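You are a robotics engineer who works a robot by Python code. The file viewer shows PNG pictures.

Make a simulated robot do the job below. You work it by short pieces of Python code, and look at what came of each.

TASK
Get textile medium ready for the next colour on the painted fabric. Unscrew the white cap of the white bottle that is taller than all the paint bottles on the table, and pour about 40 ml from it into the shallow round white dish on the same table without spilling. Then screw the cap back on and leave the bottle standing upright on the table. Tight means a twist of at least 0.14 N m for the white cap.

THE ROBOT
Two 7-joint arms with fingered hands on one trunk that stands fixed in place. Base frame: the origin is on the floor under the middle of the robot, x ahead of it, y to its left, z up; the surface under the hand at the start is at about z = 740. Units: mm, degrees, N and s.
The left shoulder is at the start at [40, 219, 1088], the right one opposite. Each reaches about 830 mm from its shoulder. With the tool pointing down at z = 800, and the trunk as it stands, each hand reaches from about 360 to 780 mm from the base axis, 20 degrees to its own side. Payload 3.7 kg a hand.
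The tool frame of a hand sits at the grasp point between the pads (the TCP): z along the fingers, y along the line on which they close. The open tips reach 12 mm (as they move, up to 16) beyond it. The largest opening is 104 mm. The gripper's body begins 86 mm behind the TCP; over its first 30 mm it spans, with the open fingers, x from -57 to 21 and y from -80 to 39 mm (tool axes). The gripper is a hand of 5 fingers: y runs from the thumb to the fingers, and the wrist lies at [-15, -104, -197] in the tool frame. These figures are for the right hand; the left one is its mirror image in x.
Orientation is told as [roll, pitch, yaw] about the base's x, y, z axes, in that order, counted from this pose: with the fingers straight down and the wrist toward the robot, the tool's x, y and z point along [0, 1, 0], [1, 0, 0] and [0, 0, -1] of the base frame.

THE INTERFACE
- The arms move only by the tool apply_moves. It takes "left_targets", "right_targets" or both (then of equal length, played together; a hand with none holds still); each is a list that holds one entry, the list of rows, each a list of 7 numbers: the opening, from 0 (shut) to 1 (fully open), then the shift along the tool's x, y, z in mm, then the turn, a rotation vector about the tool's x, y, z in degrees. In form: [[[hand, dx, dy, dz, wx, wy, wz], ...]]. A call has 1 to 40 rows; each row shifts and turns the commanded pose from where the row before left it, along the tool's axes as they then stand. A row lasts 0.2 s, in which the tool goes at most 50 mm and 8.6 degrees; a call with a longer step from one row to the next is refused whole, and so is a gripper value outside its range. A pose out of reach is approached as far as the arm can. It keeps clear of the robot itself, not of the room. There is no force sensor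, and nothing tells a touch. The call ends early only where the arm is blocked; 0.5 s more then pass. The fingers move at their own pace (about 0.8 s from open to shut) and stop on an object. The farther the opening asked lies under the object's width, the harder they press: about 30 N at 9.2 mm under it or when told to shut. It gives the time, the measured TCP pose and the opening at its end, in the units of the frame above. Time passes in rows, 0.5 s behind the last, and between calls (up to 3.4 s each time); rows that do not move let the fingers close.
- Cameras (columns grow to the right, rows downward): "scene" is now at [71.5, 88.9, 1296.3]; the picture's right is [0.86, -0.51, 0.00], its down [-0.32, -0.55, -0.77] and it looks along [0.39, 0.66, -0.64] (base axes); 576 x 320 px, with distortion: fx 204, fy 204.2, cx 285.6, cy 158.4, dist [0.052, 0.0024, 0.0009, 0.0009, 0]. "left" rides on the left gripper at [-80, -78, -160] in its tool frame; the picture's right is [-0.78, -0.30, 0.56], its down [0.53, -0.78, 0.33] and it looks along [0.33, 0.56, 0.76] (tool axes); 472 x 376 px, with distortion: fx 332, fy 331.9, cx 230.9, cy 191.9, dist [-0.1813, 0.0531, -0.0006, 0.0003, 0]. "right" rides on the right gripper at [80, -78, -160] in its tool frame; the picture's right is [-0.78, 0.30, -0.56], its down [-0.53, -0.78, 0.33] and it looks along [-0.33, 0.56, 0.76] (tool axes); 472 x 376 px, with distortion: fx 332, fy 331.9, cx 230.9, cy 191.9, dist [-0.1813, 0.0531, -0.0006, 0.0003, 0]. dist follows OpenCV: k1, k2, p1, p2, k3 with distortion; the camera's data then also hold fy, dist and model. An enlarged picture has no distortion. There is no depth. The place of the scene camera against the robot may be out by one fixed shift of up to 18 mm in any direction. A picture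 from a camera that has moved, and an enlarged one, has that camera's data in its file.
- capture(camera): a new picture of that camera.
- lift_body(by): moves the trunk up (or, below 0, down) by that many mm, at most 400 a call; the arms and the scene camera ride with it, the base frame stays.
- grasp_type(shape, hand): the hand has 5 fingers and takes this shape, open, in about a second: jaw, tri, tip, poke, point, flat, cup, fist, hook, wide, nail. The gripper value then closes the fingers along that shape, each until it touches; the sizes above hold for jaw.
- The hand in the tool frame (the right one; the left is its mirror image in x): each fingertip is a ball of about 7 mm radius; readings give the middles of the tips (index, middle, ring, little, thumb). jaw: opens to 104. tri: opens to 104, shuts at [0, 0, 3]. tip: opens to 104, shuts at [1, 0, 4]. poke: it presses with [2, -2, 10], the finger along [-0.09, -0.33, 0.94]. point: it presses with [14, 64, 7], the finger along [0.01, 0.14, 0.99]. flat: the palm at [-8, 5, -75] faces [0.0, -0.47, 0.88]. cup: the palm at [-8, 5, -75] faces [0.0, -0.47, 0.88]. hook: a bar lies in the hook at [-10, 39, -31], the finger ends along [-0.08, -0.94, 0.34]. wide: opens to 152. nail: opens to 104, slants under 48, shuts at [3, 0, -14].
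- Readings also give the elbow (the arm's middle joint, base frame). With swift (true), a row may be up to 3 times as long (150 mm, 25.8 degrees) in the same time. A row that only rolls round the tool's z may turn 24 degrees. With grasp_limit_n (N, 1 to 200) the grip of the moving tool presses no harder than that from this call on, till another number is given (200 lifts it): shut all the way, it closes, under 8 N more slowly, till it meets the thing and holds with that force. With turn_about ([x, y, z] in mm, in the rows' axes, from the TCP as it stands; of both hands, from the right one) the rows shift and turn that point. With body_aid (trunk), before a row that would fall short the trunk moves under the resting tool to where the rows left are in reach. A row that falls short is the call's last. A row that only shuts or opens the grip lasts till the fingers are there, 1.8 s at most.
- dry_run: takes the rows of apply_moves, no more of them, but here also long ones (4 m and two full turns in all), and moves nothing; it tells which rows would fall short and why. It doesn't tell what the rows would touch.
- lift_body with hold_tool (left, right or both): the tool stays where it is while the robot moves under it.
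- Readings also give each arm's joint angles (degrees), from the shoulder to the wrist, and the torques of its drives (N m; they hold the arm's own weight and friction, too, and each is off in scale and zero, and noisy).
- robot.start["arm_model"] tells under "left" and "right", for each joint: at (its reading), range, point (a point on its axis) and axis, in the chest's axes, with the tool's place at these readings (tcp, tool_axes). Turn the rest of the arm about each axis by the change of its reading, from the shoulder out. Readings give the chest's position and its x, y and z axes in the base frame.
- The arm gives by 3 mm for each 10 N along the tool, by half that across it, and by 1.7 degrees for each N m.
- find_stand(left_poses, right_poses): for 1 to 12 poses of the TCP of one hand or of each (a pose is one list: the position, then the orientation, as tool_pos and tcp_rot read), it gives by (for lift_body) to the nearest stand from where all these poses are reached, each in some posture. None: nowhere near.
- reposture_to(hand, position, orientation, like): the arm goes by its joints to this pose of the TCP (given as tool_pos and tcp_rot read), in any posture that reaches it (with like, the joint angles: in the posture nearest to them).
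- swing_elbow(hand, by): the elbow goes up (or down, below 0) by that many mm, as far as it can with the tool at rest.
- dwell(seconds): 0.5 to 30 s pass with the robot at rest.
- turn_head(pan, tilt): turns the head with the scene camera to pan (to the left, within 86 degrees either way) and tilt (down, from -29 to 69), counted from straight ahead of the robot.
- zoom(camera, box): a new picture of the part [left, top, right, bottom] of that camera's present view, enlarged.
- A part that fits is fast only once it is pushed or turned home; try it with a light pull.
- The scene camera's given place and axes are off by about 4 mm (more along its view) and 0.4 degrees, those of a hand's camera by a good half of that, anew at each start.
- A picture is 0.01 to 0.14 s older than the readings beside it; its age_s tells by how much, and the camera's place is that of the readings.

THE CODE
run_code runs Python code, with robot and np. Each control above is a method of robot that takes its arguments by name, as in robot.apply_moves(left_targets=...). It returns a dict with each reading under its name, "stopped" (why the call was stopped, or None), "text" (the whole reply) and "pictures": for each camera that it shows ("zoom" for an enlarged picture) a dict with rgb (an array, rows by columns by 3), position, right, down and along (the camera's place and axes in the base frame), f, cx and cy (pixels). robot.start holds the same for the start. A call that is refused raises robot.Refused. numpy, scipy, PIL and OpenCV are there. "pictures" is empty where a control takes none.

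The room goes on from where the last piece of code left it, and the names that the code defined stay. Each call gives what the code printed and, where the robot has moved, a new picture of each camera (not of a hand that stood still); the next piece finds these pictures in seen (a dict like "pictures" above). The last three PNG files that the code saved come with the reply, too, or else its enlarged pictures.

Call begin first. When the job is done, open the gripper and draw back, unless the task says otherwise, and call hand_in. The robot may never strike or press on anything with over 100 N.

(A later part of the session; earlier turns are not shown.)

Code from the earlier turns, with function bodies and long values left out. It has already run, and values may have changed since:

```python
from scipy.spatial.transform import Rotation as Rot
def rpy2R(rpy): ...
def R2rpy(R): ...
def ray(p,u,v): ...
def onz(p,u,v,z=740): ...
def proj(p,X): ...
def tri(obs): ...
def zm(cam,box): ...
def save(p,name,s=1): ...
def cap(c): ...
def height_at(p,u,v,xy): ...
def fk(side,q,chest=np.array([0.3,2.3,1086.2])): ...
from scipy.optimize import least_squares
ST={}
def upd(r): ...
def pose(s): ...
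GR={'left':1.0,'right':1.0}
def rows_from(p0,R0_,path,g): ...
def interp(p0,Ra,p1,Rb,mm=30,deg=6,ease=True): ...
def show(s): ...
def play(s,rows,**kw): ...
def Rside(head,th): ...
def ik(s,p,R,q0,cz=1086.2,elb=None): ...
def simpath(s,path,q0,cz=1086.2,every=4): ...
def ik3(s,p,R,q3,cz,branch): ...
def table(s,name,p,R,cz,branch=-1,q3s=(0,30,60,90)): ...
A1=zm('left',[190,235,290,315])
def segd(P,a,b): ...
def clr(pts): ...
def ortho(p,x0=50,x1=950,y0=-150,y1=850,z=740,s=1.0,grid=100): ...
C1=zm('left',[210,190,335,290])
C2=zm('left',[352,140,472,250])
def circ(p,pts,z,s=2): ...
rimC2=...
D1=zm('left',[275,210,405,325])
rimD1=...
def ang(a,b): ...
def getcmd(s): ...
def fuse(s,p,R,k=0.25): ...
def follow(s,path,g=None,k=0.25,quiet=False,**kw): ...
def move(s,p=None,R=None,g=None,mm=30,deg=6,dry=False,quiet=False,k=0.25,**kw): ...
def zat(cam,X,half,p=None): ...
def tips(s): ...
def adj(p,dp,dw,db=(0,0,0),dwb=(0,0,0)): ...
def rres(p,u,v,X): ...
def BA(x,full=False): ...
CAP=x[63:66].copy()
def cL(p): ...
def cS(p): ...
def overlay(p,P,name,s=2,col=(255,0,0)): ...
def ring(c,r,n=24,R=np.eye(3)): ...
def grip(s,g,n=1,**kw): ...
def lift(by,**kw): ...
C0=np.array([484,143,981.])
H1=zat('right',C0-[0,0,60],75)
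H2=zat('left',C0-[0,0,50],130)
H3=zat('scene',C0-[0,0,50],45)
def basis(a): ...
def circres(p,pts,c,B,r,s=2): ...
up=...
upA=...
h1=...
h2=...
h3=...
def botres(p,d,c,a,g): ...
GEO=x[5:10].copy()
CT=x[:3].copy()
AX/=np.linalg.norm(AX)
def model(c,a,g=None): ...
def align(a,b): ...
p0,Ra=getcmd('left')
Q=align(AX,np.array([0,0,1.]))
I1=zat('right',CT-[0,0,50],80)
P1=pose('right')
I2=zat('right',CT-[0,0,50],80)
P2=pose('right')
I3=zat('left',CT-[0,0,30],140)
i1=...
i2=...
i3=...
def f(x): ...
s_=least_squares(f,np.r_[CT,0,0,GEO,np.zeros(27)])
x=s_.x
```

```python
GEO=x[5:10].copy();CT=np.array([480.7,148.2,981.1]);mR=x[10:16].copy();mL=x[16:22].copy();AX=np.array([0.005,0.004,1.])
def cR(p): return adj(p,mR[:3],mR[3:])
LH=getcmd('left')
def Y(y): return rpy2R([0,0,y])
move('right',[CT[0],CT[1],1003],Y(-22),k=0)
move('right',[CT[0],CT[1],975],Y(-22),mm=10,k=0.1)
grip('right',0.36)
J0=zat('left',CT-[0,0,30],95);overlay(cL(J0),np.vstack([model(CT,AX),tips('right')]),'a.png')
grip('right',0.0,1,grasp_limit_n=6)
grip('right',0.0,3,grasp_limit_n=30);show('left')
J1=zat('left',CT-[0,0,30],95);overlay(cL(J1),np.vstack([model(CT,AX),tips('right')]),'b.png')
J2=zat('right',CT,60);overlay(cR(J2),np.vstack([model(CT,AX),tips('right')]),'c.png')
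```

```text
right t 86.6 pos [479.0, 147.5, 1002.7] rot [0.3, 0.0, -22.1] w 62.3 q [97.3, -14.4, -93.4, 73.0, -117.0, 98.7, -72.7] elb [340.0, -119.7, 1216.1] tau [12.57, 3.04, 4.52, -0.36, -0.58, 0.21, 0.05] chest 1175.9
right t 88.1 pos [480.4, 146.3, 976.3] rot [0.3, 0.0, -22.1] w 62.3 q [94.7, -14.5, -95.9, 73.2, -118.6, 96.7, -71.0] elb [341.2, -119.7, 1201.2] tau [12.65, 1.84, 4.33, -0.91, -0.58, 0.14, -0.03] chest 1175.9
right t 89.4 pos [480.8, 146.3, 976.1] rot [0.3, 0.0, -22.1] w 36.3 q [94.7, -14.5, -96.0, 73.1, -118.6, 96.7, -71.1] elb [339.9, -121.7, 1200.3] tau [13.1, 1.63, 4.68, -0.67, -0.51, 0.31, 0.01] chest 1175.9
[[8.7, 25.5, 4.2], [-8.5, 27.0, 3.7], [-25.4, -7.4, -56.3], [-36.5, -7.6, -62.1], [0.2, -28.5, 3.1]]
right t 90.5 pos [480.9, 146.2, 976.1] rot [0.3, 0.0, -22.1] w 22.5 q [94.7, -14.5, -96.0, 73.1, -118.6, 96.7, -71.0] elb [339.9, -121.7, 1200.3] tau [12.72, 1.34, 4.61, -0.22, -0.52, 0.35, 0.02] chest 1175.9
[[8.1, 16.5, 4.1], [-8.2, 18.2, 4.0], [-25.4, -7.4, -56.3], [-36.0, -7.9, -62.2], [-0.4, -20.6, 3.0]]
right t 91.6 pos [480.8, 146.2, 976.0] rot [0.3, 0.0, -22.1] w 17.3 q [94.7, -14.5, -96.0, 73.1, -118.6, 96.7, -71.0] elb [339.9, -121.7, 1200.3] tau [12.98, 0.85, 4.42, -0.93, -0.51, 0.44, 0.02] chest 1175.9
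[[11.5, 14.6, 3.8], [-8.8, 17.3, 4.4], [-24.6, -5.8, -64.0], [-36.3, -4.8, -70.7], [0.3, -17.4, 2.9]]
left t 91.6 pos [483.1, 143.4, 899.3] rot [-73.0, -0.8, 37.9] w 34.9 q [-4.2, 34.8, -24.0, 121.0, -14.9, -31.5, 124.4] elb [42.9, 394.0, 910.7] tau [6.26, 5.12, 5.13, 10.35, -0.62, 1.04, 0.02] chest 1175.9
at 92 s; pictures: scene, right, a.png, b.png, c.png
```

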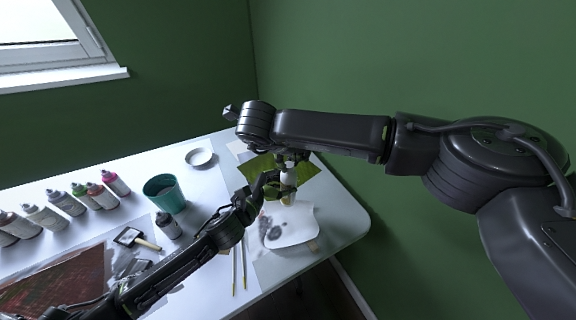

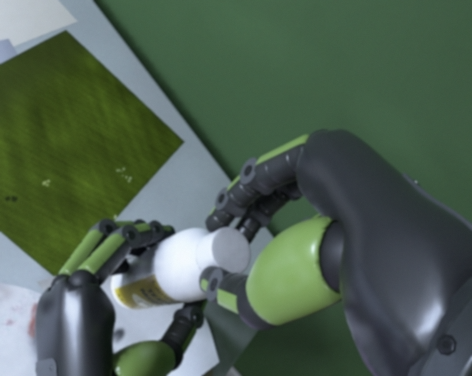

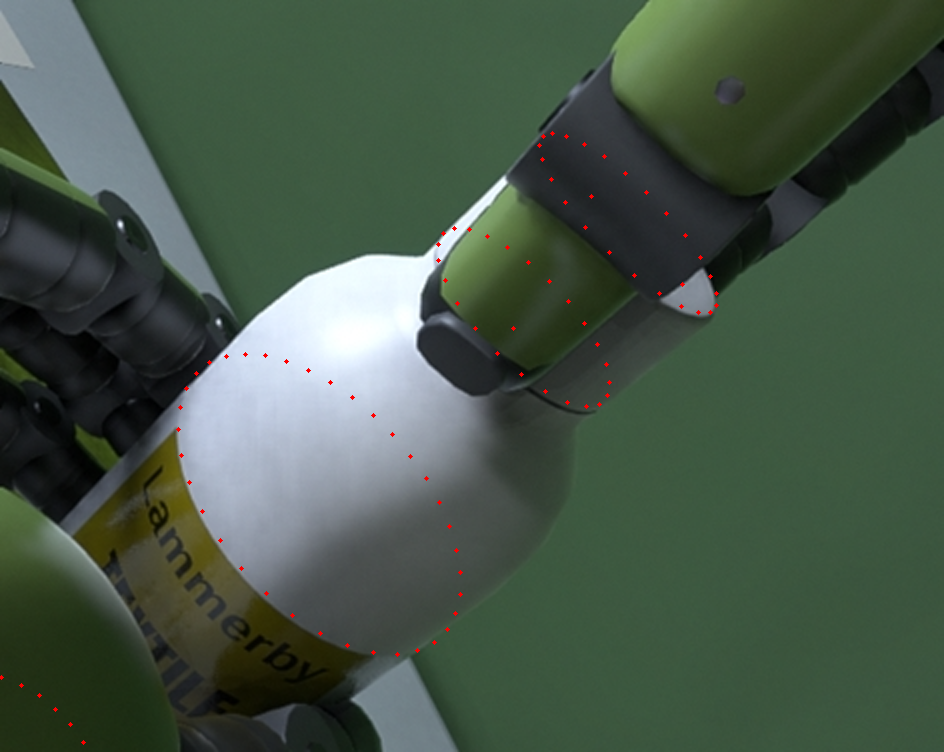

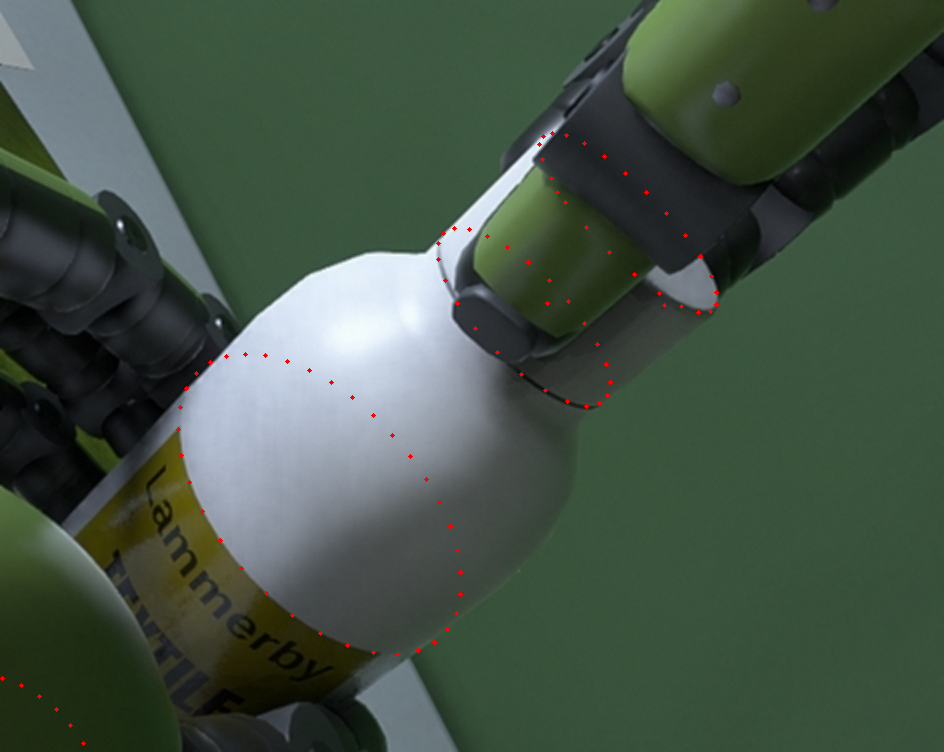

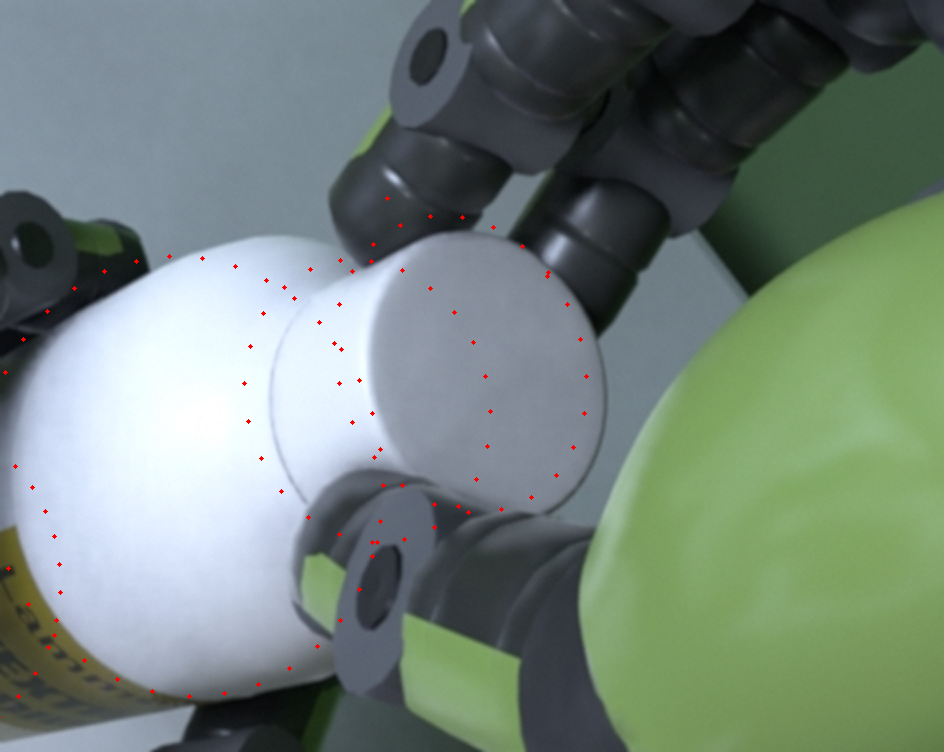

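```python
def ext(s):
    return np.array(ST[s+'_joint torques'])
def twist(y,dz=0,deg=5,quiet=False):
    p,R=getcmd('right');move('right',p+[0,0,dz],Y(y),deg=deg,k=0,quiet=quiet)
    if not quiet: print('   left',ST['left_tool_pos'],ST['left_tcp_rot'],ST['left_joint torques'],ST['right_fingertips'][0],ST['right_fingertips'][1],ST['right_fingertips'][4])
twist(-12,0.1,3);twist(3,0.1,4)
J3=zat('left',CT-[0,0,30],95);overlay(cL(J3),model(CT,AX),'a.png')
twist(55,0.4)
J4=zat('left',CT-[0,0,30],95);overlay(cL(J4),model(CT,AX),'b.png')
J5=zat('right',CT,60);overlay(cR(J5),np.vstack([model(CT,AX),tips('right')]),'c.png')
```

```text
right t 93.3 pos [480.3, 146.5, 976.0] rot [0.0, 0.1, -12.1] w 16.8 q [94.7, -11.0, -95.5, 78.2, -120.4, 92.0, -78.0] elb [348.2, -139.0, 1200.2] tau [12.62, 1.88, 4.96, 0.36, -0.44, 0.41, -0.01] chest 1175.5
   left [483.0, 143.3, 899.2] [-73.1, -0.7, 37.9] [7.19, 4.95, 4.95, 10.12, -0.51, 1.02, -0.03] [8.0, 15.8, 3.6] [-10.8, 16.1, 3.8] [3.1, -17.0, 2.2]
right t 95.0 pos [480.2, 146.5, 975.9] rot [-0.1, 0.0, 2.7] w 17.0 q [92.0, -6.0, -92.8, 83.8, -124.9, 86.1, -90.6] elb [354.2, -164.5, 1188.8] tau [12.91, 1.54, 4.98, 0.06, -0.45, 0.04, -0.14] chest 1177.0
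   left [483.3, 143.1, 899.0] [-72.9, -0.2, 38.2] [6.87, 6.62, 5.28, 9.73, -0.44, 1.26, 0.04] [7.8, 14.7, 5.1] [-9.3, 15.8, 4.2] [1.8, -18.6, 2.8]
right t 98.0 pos [479.2, 148.8, 975.9] rot [-0.1, 0.0, 54.9] w 17.5 q [89.6, 5.9, -90.2, 85.6, -108.0, 56.5, -150.0] elb [359.5, -230.6, 1177.7] tau [14.13, -0.14, 5.33, -0.27, -0.3, -0.91, -0.05] chest 1177.0
   left [483.5, 143.6, 899.2] [-72.8, -0.2, 37.7] [6.16, 5.68, 5.03, 10.34, -0.56, 1.38, 0.02] [7.2, 12.5, 2.1] [-6.9, 17.2, 4.2] [0.7, -19.7, 3.2]
at 98 s; pictures: scene, right, a.png, b.png, c.png
```

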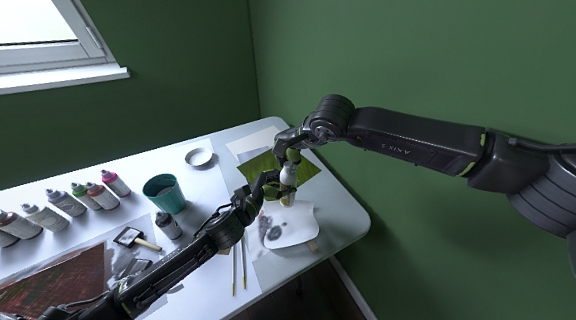

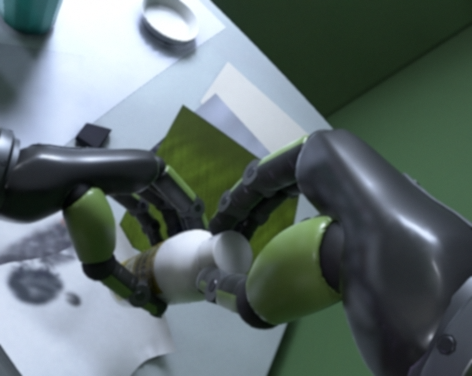

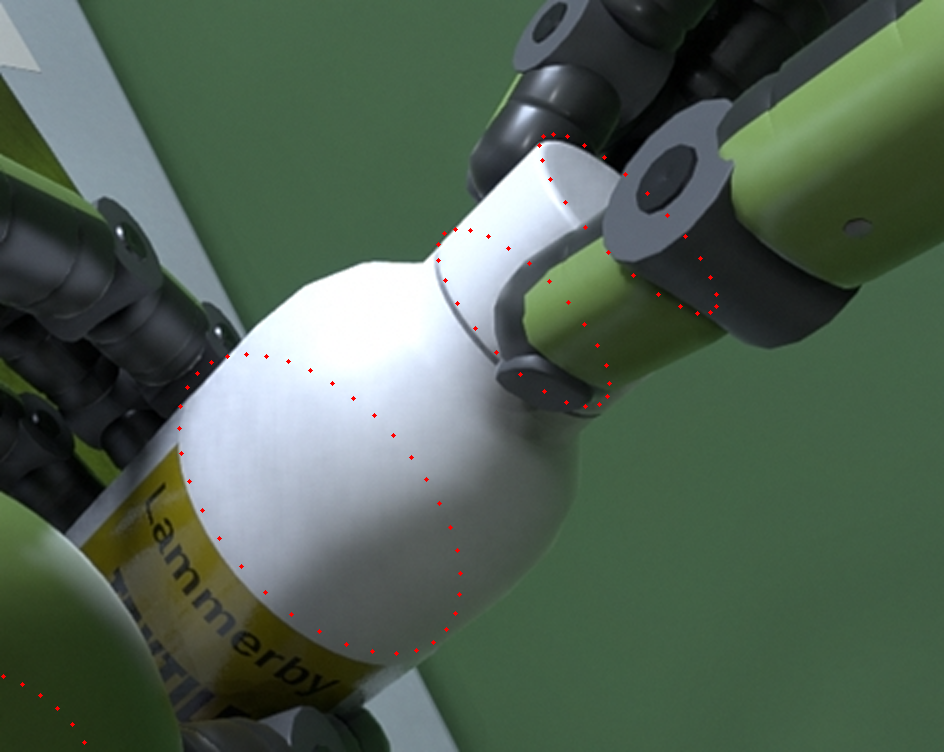

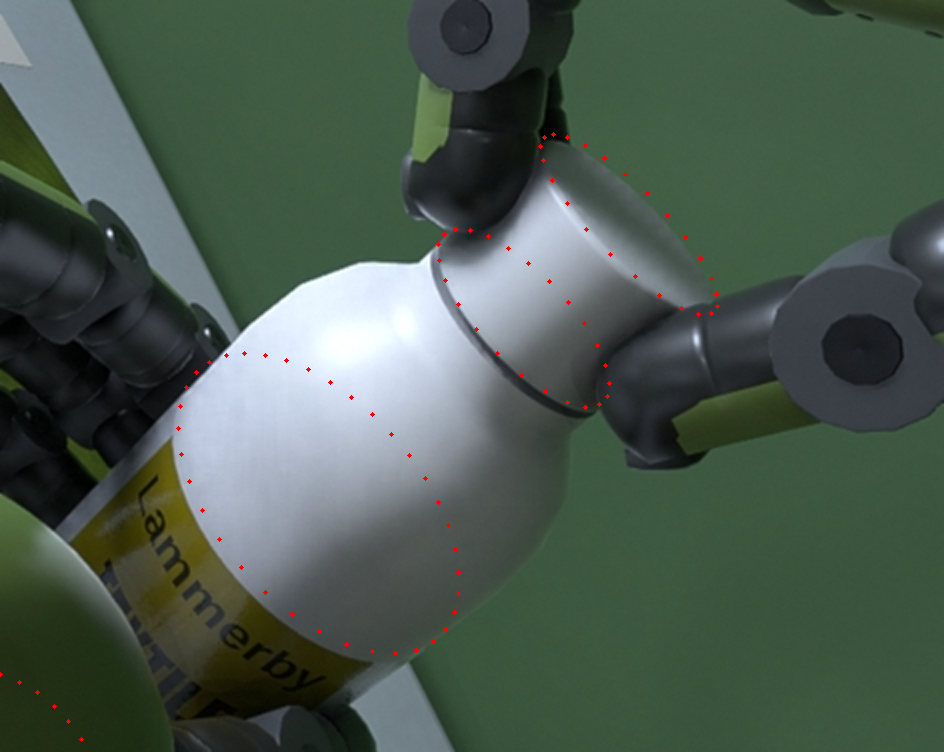

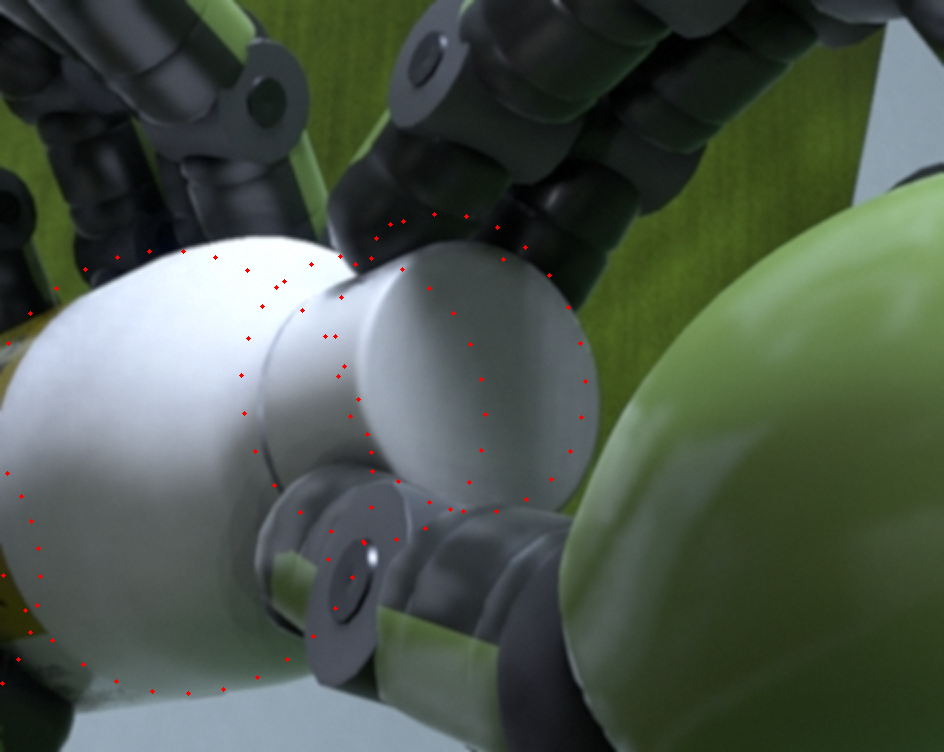

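```python
def gq(s,g,n=1,**kw):
    GR[s]=g;return play(s,[[g,0,0,0,0,0,0]]*n,**kw)
TOT=77
def stroke(y0,y1,dz,force=15,deg=6):
    gq('right',0.42);twist(y0,0,8,True);gq('right',0.0,1,grasp_limit_n=6);gq('right',0.0,2,grasp_limit_n=force)
    print('closed',ST['right_grip_width'],ST['right_fingertips'][0],ST['right_fingertips'][1],ST['right_fingertips'][4])
    twist(y1,dz,deg)
stroke(-22,55,0.6);TOT+=77
J4=zat('left',CT-[0,0,20],70);overlay(cL(J4),model(CT,AX),'a.png')
stroke(-22,55,0.6);TOT+=77
J5=zat('left',CT-[0,0,20],70);overlay(cL(J5),model(CT,AX),'b.png')
print(getcmd('right')[0])
```

```text
closed 18.7 [7.6, 15.9, 3.8] [-8.4, 17.9, 3.1] [1.1, -19.4, 3.5]
right t 107.7 pos [480.4, 148.1, 977.3] rot [-0.3, -0.1, 55.0] w 19.5 q [89.7, 6.1, -90.0, 85.7, -108.1, 56.7, -150.1] elb [358.2, -231.2, 1176.3] tau [13.12, 1.13, 5.44, -0.23, -0.27, -0.94, -0.02] chest 1177.7
   left [483.2, 143.1, 899.3] [-72.9, -0.4, 37.8] [6.91, 4.67, 4.97, 11.07, -0.61, 1.43, -0.06] [8.9, 15.3, 4.0] [-9.4, 17.4, 4.2] [1.1, -19.4, 3.5]
closed 19.6 [8.2, 16.5, 3.8] [-9.2, 16.2, 4.0] [0.4, -20.1, 2.7]
right t 117.6 pos [481.3, 147.5, 975.8] rot [-0.1, 0.4, 54.7] w 18.8 q [90.0, 5.8, -90.6, 85.1, -107.4, 56.4, -150.1] elb [355.8, -230.9, 1174.1] tau [13.52, 1.17, 5.67, -0.14, -0.31, -1.11, -0.05] chest 1178.1
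   left [483.3, 143.1, 899.3] [-72.9, -0.4, 37.8] [7.05, 5.68, 4.35, 10.73, -0.52, 1.36, -0.01] [8.2, 16.5, 3.8] [-7.5, 16.1, 3.2] [0.7, -20.9, 2.8]
[480.67 148.01 976.93]
at 118 s; pictures: scene, a.png, b.png
```

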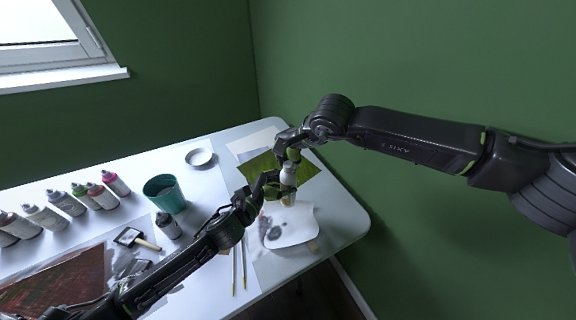

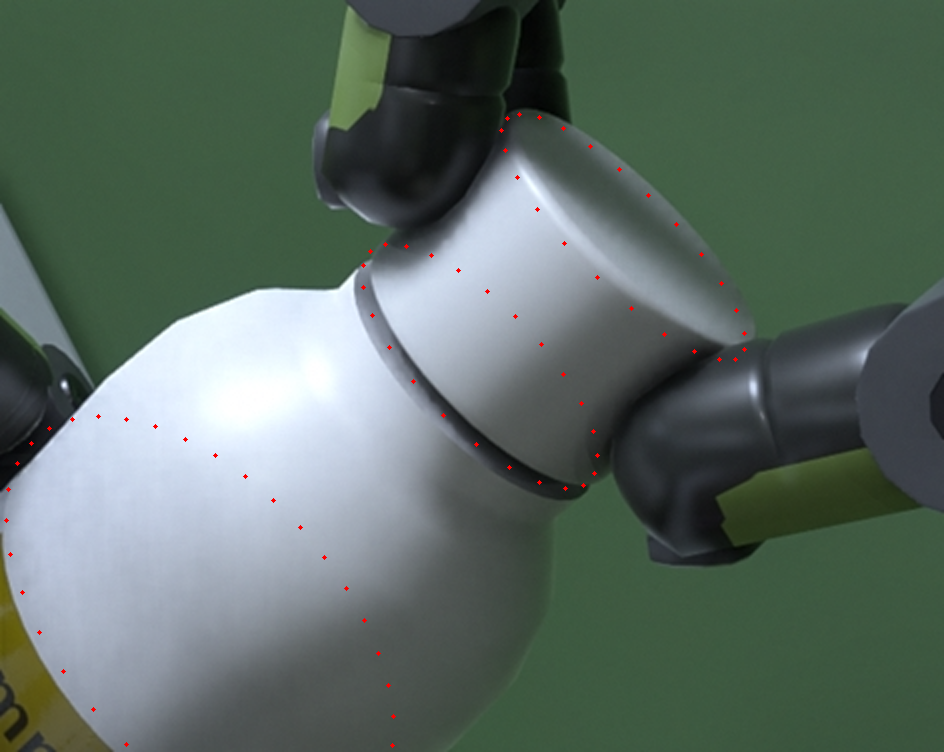

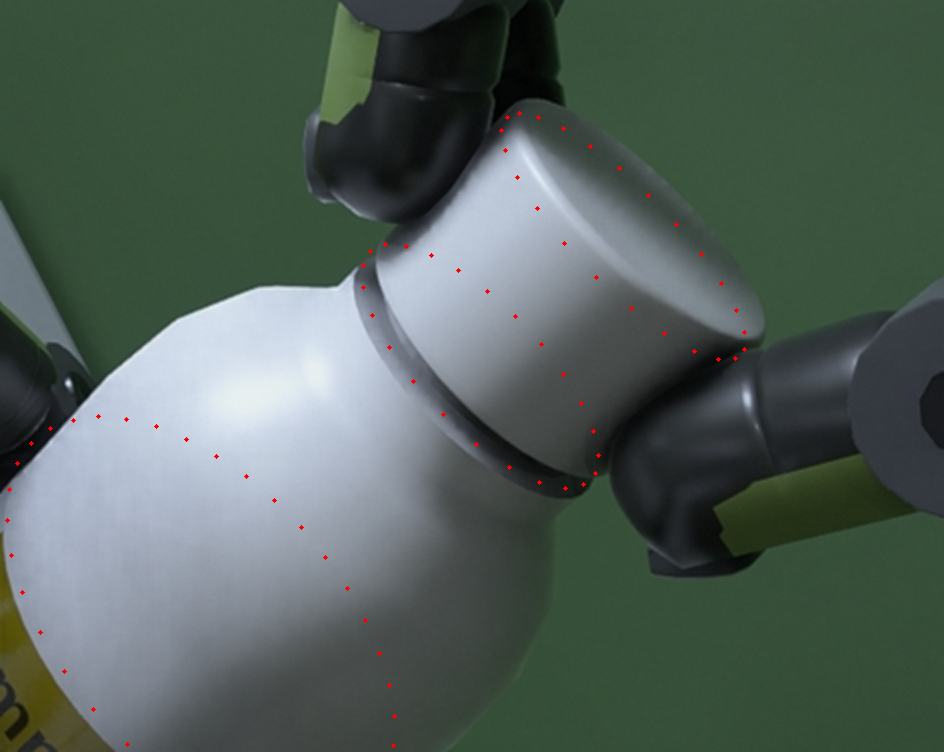

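```python
def pull(d=2.5,name='a.png'):
    p,R=getcmd('right');move('right',p+[0,0,d],k=0);show('left')
    J=zat('left',CT-[0,0,20],70);overlay(cL(J),model(CT,AX),name);return J
J6=pull()
```

```text
right t 118.1 pos [480.5, 145.7, 977.2] rot [-0.1, 0.4, 54.6] w 18.8 q [90.2, 6.0, -90.6, 85.5, -107.4, 56.5, -149.8] elb [359.0, -234.3, 1180.2] tau [14.52, 1.07, 6.01, 0.71, -0.32, -1.06, 0.01] chest 1178.1
left t 118.1 pos [483.0, 144.6, 900.9] rot [-73.0, -0.6, 37.7] w 33.8 q [-4.2, 34.8, -23.8, 121.0, -14.5, -31.5, 124.0] elb [36.5, 394.8, 914.2] tau [5.84, 5.45, 4.56, 9.44, -0.55, 0.87, 0.0] chest 1178.1
at 118 s; pictures: scene, a.png
```

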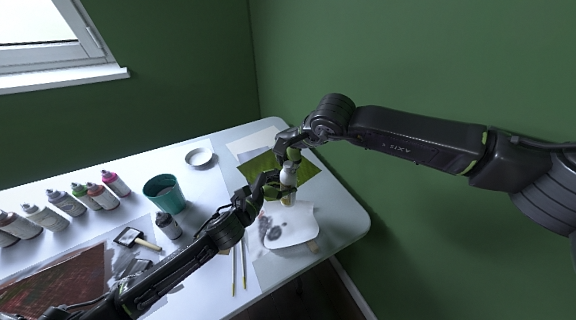

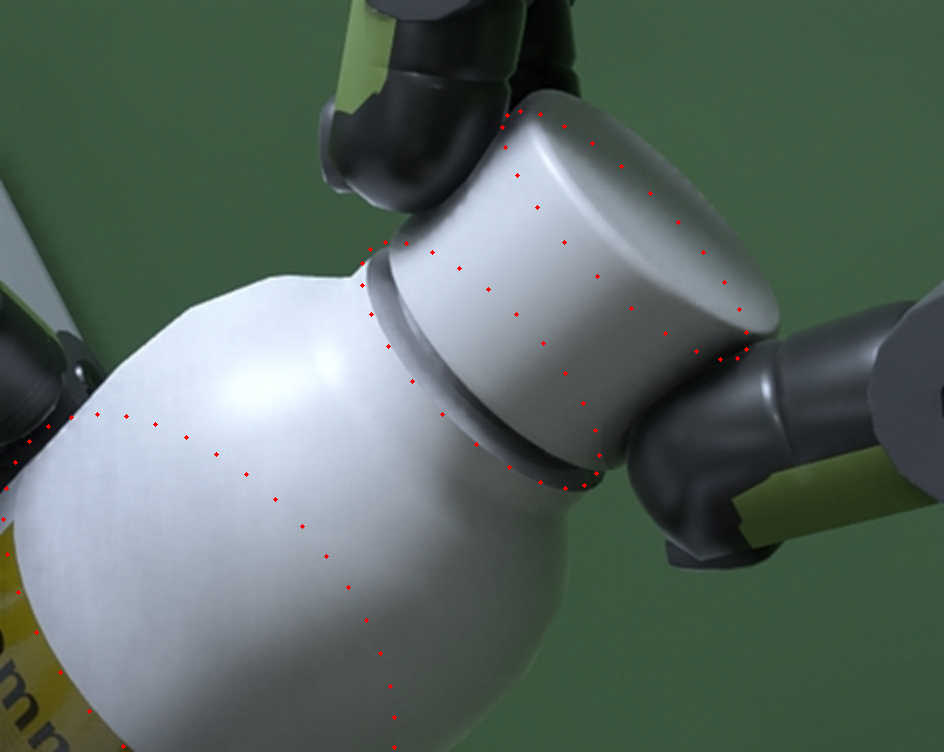

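```python
def dz(d):
    p,R=getcmd('right');move('right',p+[0,0,d],k=0,quiet=True)
dz(-2.2)
stroke(-22,55,0.85);TOT+=77
J5=zat('left',CT-[0,0,20],70);overlay(cL(J5),model(CT,AX),'a.png')
J6=pull(2.5,'b.png')
```

```text
closed 19.6 [8.7, 16.0, 4.2] [-10.1, 16.4, 4.4] [0.3, -18.8, 3.1]
right t 129.0 pos [480.5, 146.6, 977.5] rot [-0.1, 0.1, 54.8] w 20.0 q [91.4, 5.9, -91.3, 85.6, -106.4, 56.0, -149.6] elb [357.5, -233.4, 1180.9] tau [14.1, 1.14, 5.59, 0.63, -0.29, -0.81, 0.03] chest 1173.9
   left [483.2, 143.5, 900.2] [-73.0, -0.5, 37.7] [6.14, 4.82, 4.92, 10.08, -0.61, 1.23, -0.02] [8.7, 16.0, 4.2] [-8.7, 15.9, 3.8] [0.3, -18.8, 3.1]
right t 129.5 pos [479.6, 147.6, 979.2] rot [-0.1, 0.1, 54.8] w 20.1 q [91.6, 6.0, -91.2, 85.6, -106.2, 56.1, -149.6] elb [356.3, -233.2, 1184.2] tau [14.03, 0.86, 5.57, -0.01, -0.2, -0.83, -0.02] chest 1173.9
left t 129.5 pos [483.2, 143.5, 900.2] rot [-73.0, -0.5, 37.7] w 32.5 q [-3.9, 35.2, -23.9, 121.6, -13.9, -32.2, 124.0] elb [41.5, 397.5, 909.5] tau [6.91, 5.32, 4.99, 10.07, -0.57, 1.21, -0.01] chest 1173.9
at 130 s; pictures: scene, a.png, b.png
```

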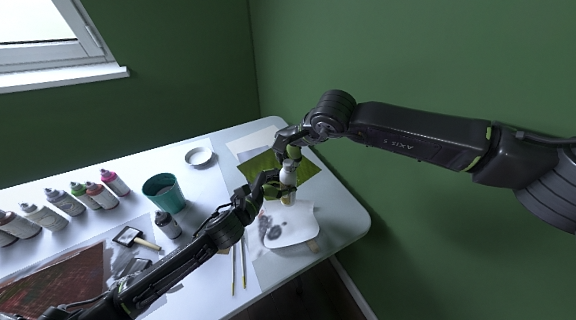

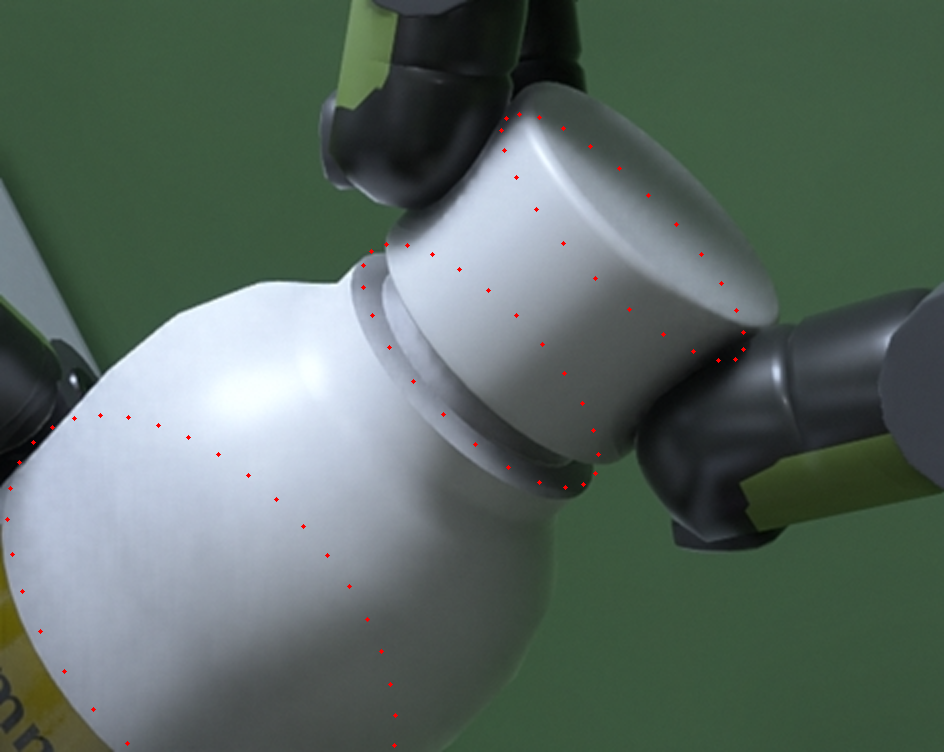

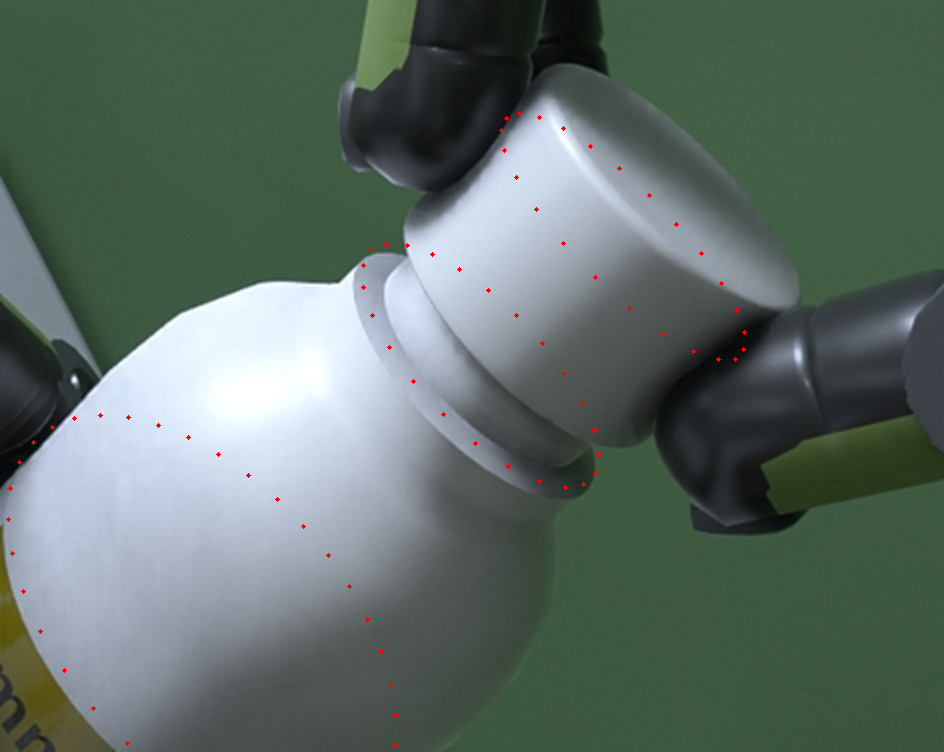

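```python
FREE=(getcmd('right')[0]-[0,0,2.5],getcmd('right')[1].copy());JFREE=J5;print(FREE[0],ST['left_fingertips'])
p,R=getcmd('right');move('right',p+[0,0,22],mm=5,k=0)
K0=zat('left',CT-[0,0,0],85);overlay(cL(K0),model(CT,AX),'a.png');K0pose=(getcmd('right'),getcmd('left'))
K1=zat('right',CT+[0,0,5],55);save(K1,'b.png',2)
K2=zat('scene',CT+[0,0,0],27);save(K2,'c.png',2)
```

```text
[480.67 148.01 978.08] [[-6.0, 25.4, 4.4], [11.1, 25.6, 4.4], [28.4, 27.5, 0.1], [41.9, 22.0, -12.2], [0.9, -27.8, 3.4]]
right t 131.1 pos [480.7, 147.3, 1001.1] rot [-0.1, 0.1, 54.7] w 20.1 q [93.6, 5.8, -89.6, 85.1, -103.8, 57.9, -150.6] elb [357.8, -229.6, 1195.7] tau [13.8, 0.03, 5.45, -0.65, -0.2, -0.88, -0.02] chest 1173.9
at 131 s; pictures: scene, right, a.png, b.png, c.png
```

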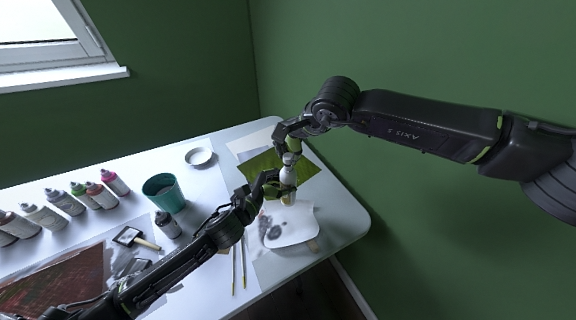

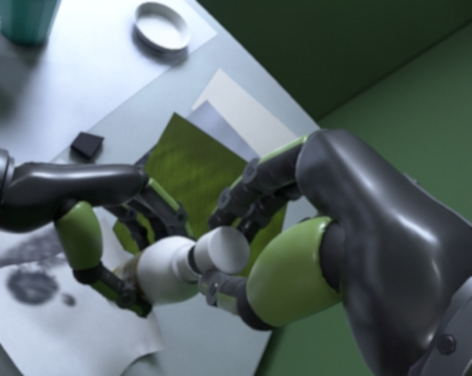

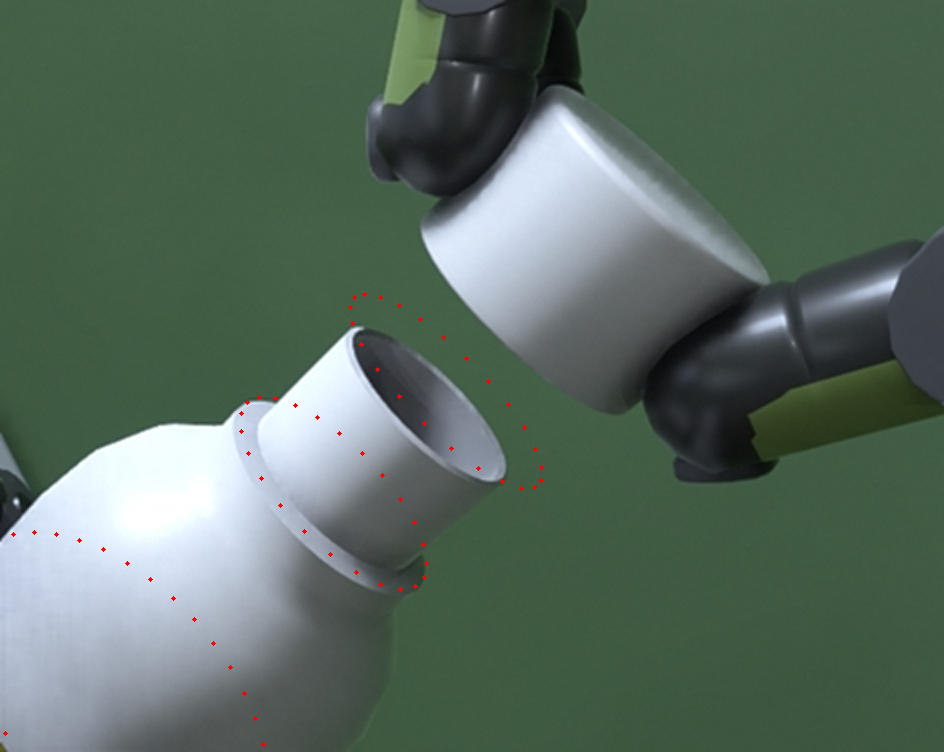

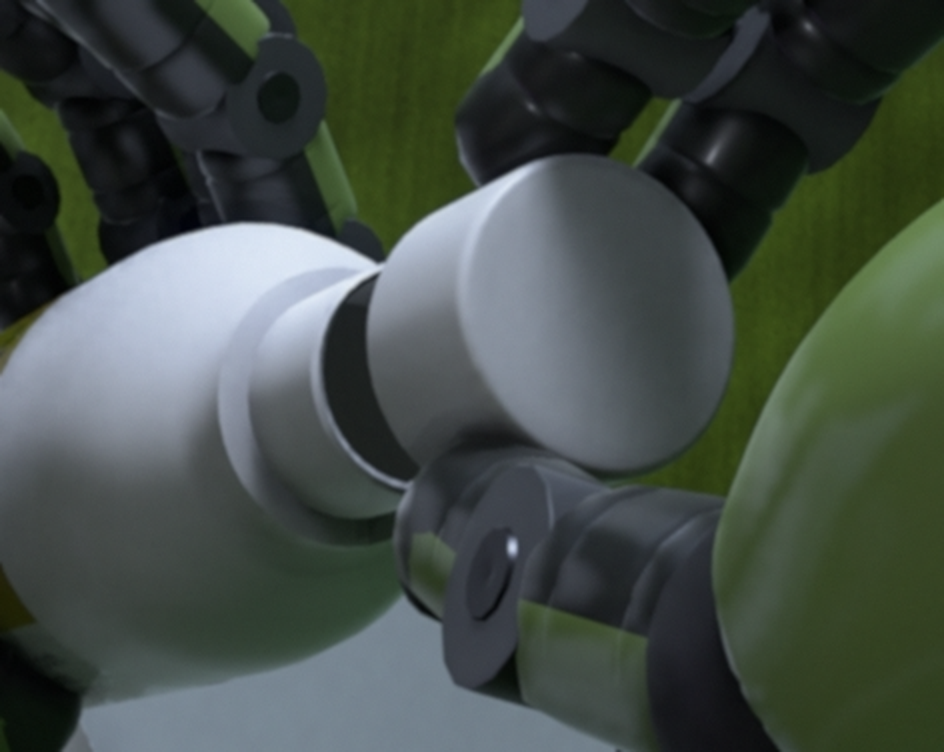

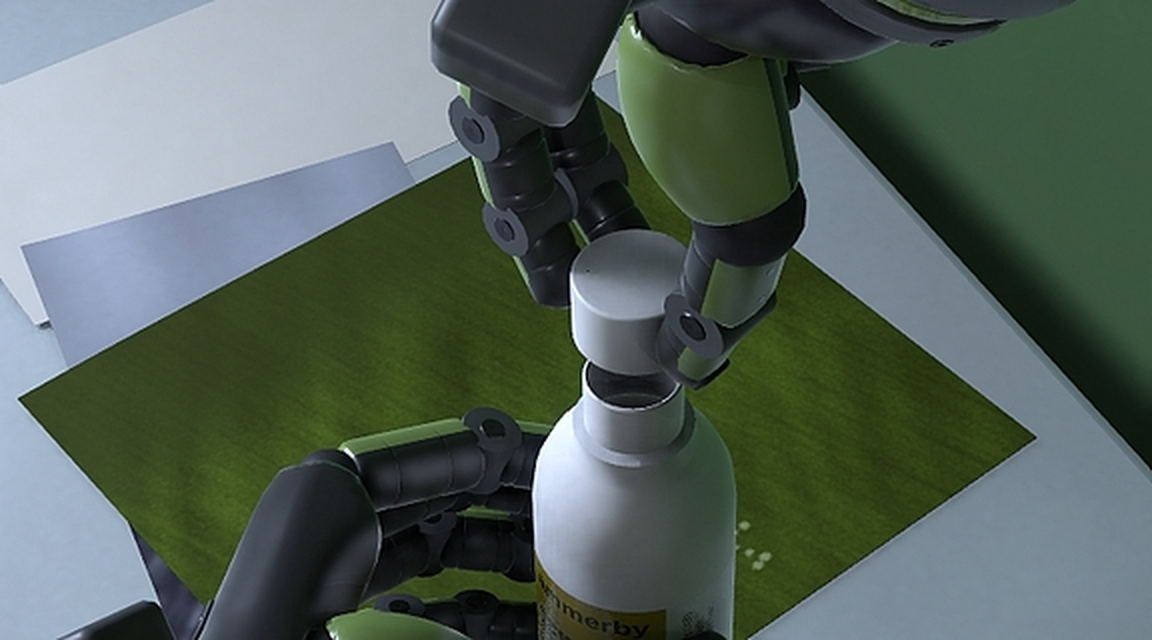

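```python
MOUTH=CT-[0,0,3.0]
p,R=getcmd('right');move('right',p+[0,0,25],mm=15,k=0,quiet=True)
move('right',[520,120,1030],Y(20),k=0)
def look(name):
    K=zat('right',MOUTH,32);d=MOUTH-K['position'];print('angle',np.degrees(np.arccos(-d[2]/np.linalg.norm(d))),np.linalg.norm(d));
    im=np.clip(255*(K['rgb']/255.)**0.6,0,255);save(im,name,2);return K
N1=look('a.png')
move('right',[545,110,1020],Y(20),k=0)
N2=look('b.png')
```

```text
right t 134.1 pos [519.7, 119.4, 1028.7] rot [-0.1, 0.3, 19.7] w 19.8 q [100.0, 3.0, -92.6, 82.9, -113.0, 71.8, -114.6] elb [353.6, -215.3, 1228.6] tau [14.09, 1.24, 5.26, -1.28, -0.4, -0.39, 0.0] chest 1173.9
angle 17.00022348972481 220.1183772427917
right t 134.9 pos [544.9, 108.7, 1018.7] rot [-0.1, 0.4, 19.8] w 19.8 q [98.6, 3.7, -93.2, 79.0, -112.9, 69.2, -118.7] elb [352.4, -218.8, 1221.7] tau [14.53, 1.34, 5.31, -0.41, -0.5, -0.43, 0.0] chest 1173.9
angle 10.928879523679637 205.1202086582402
at 135 s; pictures: scene, right, a.png, b.png
```

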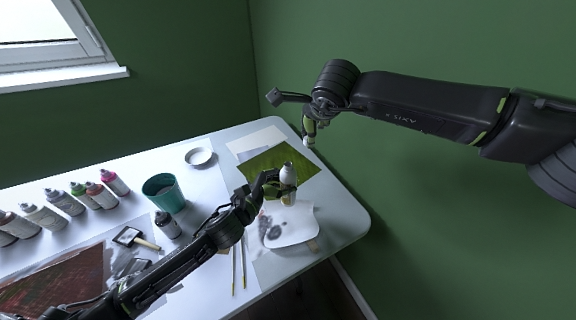

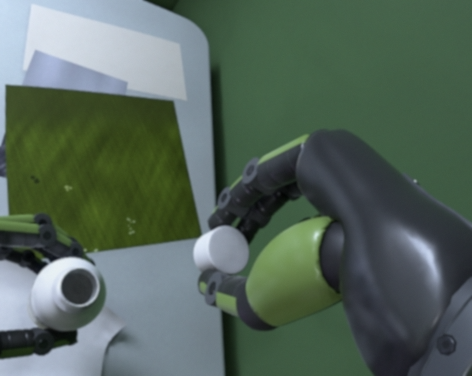

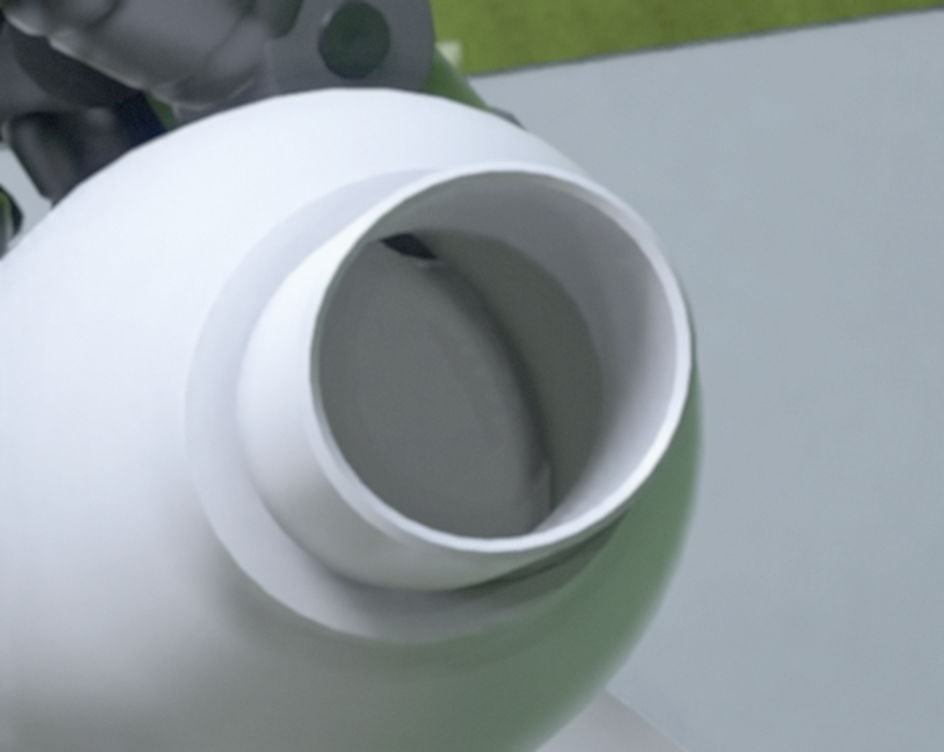

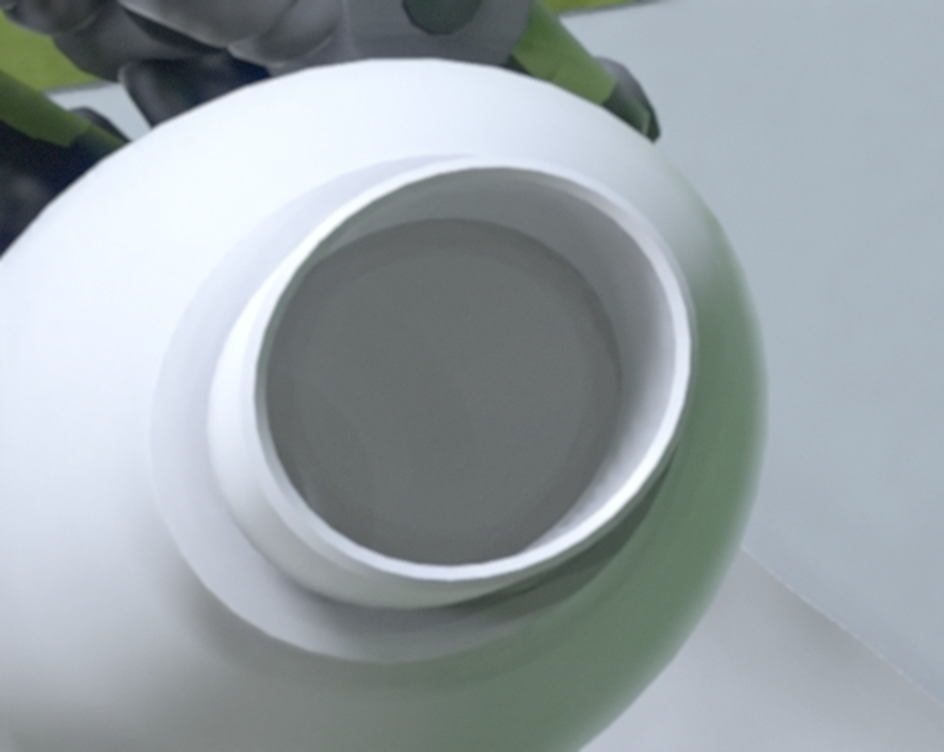

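```python
mo=[(312,360),(335,265),(410,190),(505,165),(600,190),(665,265),(688,365),(655,460),(585,525),(490,546),(395,518),(330,445)]
c,r,sd=circ(cR(N1),mo,978);print(c,r,sd)
c=np.r_[c,978]
for u,v in [(440,268),(490,330),(528,410),(548,480),(550,508),(385,243)]:
    o,d=ray(cR(N1),u/2,v/2);out=[]
    for rr in (23,24,24.6):
        w=o[:2]-c[:2];A=d[:2]@d[:2];Bq=2*w@d[:2];Cq=w@w-rr*rr;t=(-Bq+np.sqrt(Bq*Bq-4*A*Cq))/2/A;out.append(978-(o+t*d)[2])
    print(np.array(out))
# outer profile from the silhouette in K0
def sil(p,u,v,c,a):
    o,d=ray(p,u/2,v/2);a=a/np.linalg.norm(a);n=np.cross(d,a);r=abs((o-c)@n)/np.linalg.norm(n)
    s,t=np.linalg.lstsq(np.stack([a,-d],1),o-c,rcond=None)[0];return round(r,1),round(s,1)
for u,v in [(355,327),(505,478),(275,402),(240,405),(222,424),(165,424),(100,447),(30,512),(398,602),(388,680),(352,745)]: print((u,v),sil(cL(K0),u,v,MOUTH,AX))
```

```text
[481.84 147.49] 10.805300143540201 0.11597480054185545
[75.28 78.67 80.7 ]
[74.8  78.03 79.97]
[72.92 76.17 78.13]
[69.27 72.68 74.73]
[68.08 71.61 73.71]
[79.34 82.99 85.17]
(355, 327) (np.float64(11.5), np.float64(0.7))
(505, 478) (np.float64(11.5), np.float64(1.0))
(275, 402) (np.float64(11.8), np.float64(-11.9))
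(240, 405) (np.float64(14.4), np.float64(-15.1))
(222, 424) (np.float64(14.3), np.float64(-18.4))
(165, 424) (np.float64(19.2), np.float64(-23.3))
(100, 447) (np.float64(22.9), np.float64(-31.2))
(30, 512) (np.float64(23.8), np.float64(-44.8))
(398, 602) (np.float64(14.5), np.float64(-17.7))
(388, 680) (np.float64(20.7), np.float64(-24.6))
(352, 745) (np.float64(24.0), np.float64(-33.3))
at 135 s; pictures: none, as the robot has not moved
```

```python
prof_s=np.array([0,17,19,24,32,45,168,172]);prof_r=np.array([10.6,10.6,13,19,22.5,23.7,23.7,20])
ss=np.arange(0.25,172,0.5);rs=np.interp(ss,prof_s,prof_r)
def Vret(t,head=0):
    t=np.radians(t)  # height of (s,x) over the lip; x towards up side
    xm=(head+ss*np.cos(t))/np.sin(t)-10.6
    h=np.clip(xm/rs,-1,1);return float(np.sum(rs**2*(np.arcsin(h)+np.pi/2+h*np.sqrt(1-h*h)))*0.5/1000)
print('full',np.sum(np.pi*rs**2)*.5/1000,'now',np.sum(np.pi*rs[ss>77]**2)*.5/1000)
for t in range(66,92,2): print(t,round(Vret(t),1),round(Vret(t,2),1))
# dish floor edge
flD1=[(228,345),(250,245),(335,160),(460,126),(580,165),(680,280),(712,400),(660,550),(560,612),(440,615),(320,560),(250,450)]
flC2=[(258,370),(310,250),(420,178),(560,157),(700,180),(800,265),(838,380),(320,570),(420,625)]
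for P,rim_,fl in ((D1,rimD1,flD1),(C2,rimC2,flC2)):
    c,r,_=circ(P,rim_,764);print('rim',c,r)
    for z in (740,743,746,749,752): print(z,circ(P,fl,z))
```

```text
full 266.650607390104 now 166.59228736813995
66 241.0 246.0
68 236.6 242.1
70 231.2 237.5
72 224.7 231.8
74 216.5 224.6
76 205.9 215.4
78 191.8 203.0
80 172.8 185.9
82 150.6 164.7
84 127.1 141.5
86 103.2 117.6
88 79.7 93.7
90 57.4 70.6
rim [609.09 584.64] 55.96048106628635
740 (array([609.94, 587.59]), np.float64(45.82612784075955), np.float64(1.0788330260880563))
743 (array([609.49, 586.72]), np.float64(45.47271297309143), np.float64(1.0705129770436932))
746 (array([609.05, 585.86]), np.float64(45.119298105417656), np.float64(1.0621929279993119))
749 (array([608.6, 585. ]), np.float64(44.76588323775694), np.float64(1.0538728789549126))
752 (array([608.15, 584.14]), np.float64(44.412468370088625), np.float64(1.0455528299105399))
rim [613.89 582.48] 55.85499022285796
740 (array([614.75, 583.89]), np.float64(47.658634704750966), np.float64(1.0019754816295263))
743 (array([613.73, 583.65]), np.float64(47.31990951140003), np.float64(0.9948541207082233))
746 (array([612.71, 583.41]), np.float64(46.98118431805227), np.float64(0.987732759786887))
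749 (array([611.7 , 583.17]), np.float64(46.64245912469966), np.float64(0.9806113988655617))
752 (array([610.68, 582.93]), np.float64(46.30373393134586), np.float64(0.9734900379442342))
at 135 s; pictures: none, as the robot has not moved
```

```python
def viewpose(yaw,angle=16.5,h=205):
    R=Y(yaw);off=R@np.array([80,-78,-160.]);u=off[:2]/np.linalg.norm(off[:2])
    cam=MOUTH+np.r_[u*h*np.tan(np.radians(angle)),h];return cam-off,R
move('right',*viewpose(-15),k=0);N3=look('a.png')
move('right',*viewpose(55),k=0);N4=look('b.png')
N4L=zat('left',CT-[0,0,60],150);overlay(cL(N4L),model(CT,AX),'c.png');show('left')
```

```text
right t 136.9 pos [505.5, 104.6, 1022.2] rot [0.0, 0.3, -15.0] w 19.8 q [101.2, -4.4, -94.1, 80.3, -114.4, 93.0, -80.9] elb [348.8, -175.1, 1232.7] tau [13.54, 3.33, 4.92, -1.06, -0.51, 0.28, 0.03] chest 1172.6
angle 16.66512978557499 212.83986938541375
right t 140.1 pos [530.8, 155.5, 1022.0] rot [0.1, 0.0, 55.1] w 19.8 q [93.9, 0.9, -86.2, 69.4, -97.1, 59.0, -164.3] elb [356.3, -204.8, 1197.7] tau [14.43, 1.41, 5.41, -0.1, -0.11, -1.24, -0.01] chest 1172.6
angle 16.5043023986987 213.91358068154534
left t 140.1 pos [483.1, 143.5, 900.2] rot [-73.0, -0.5, 37.7] w 32.5 q [-3.8, 35.4, -23.9, 122.0, -13.6, -32.6, 123.9] elb [40.8, 396.0, 910.4] tau [6.6, 5.03, 4.7, 10.11, -0.54, 1.19, 0.04] chest 1172.6
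at 140 s; pictures: scene, right, a.png, b.png, c.png
```

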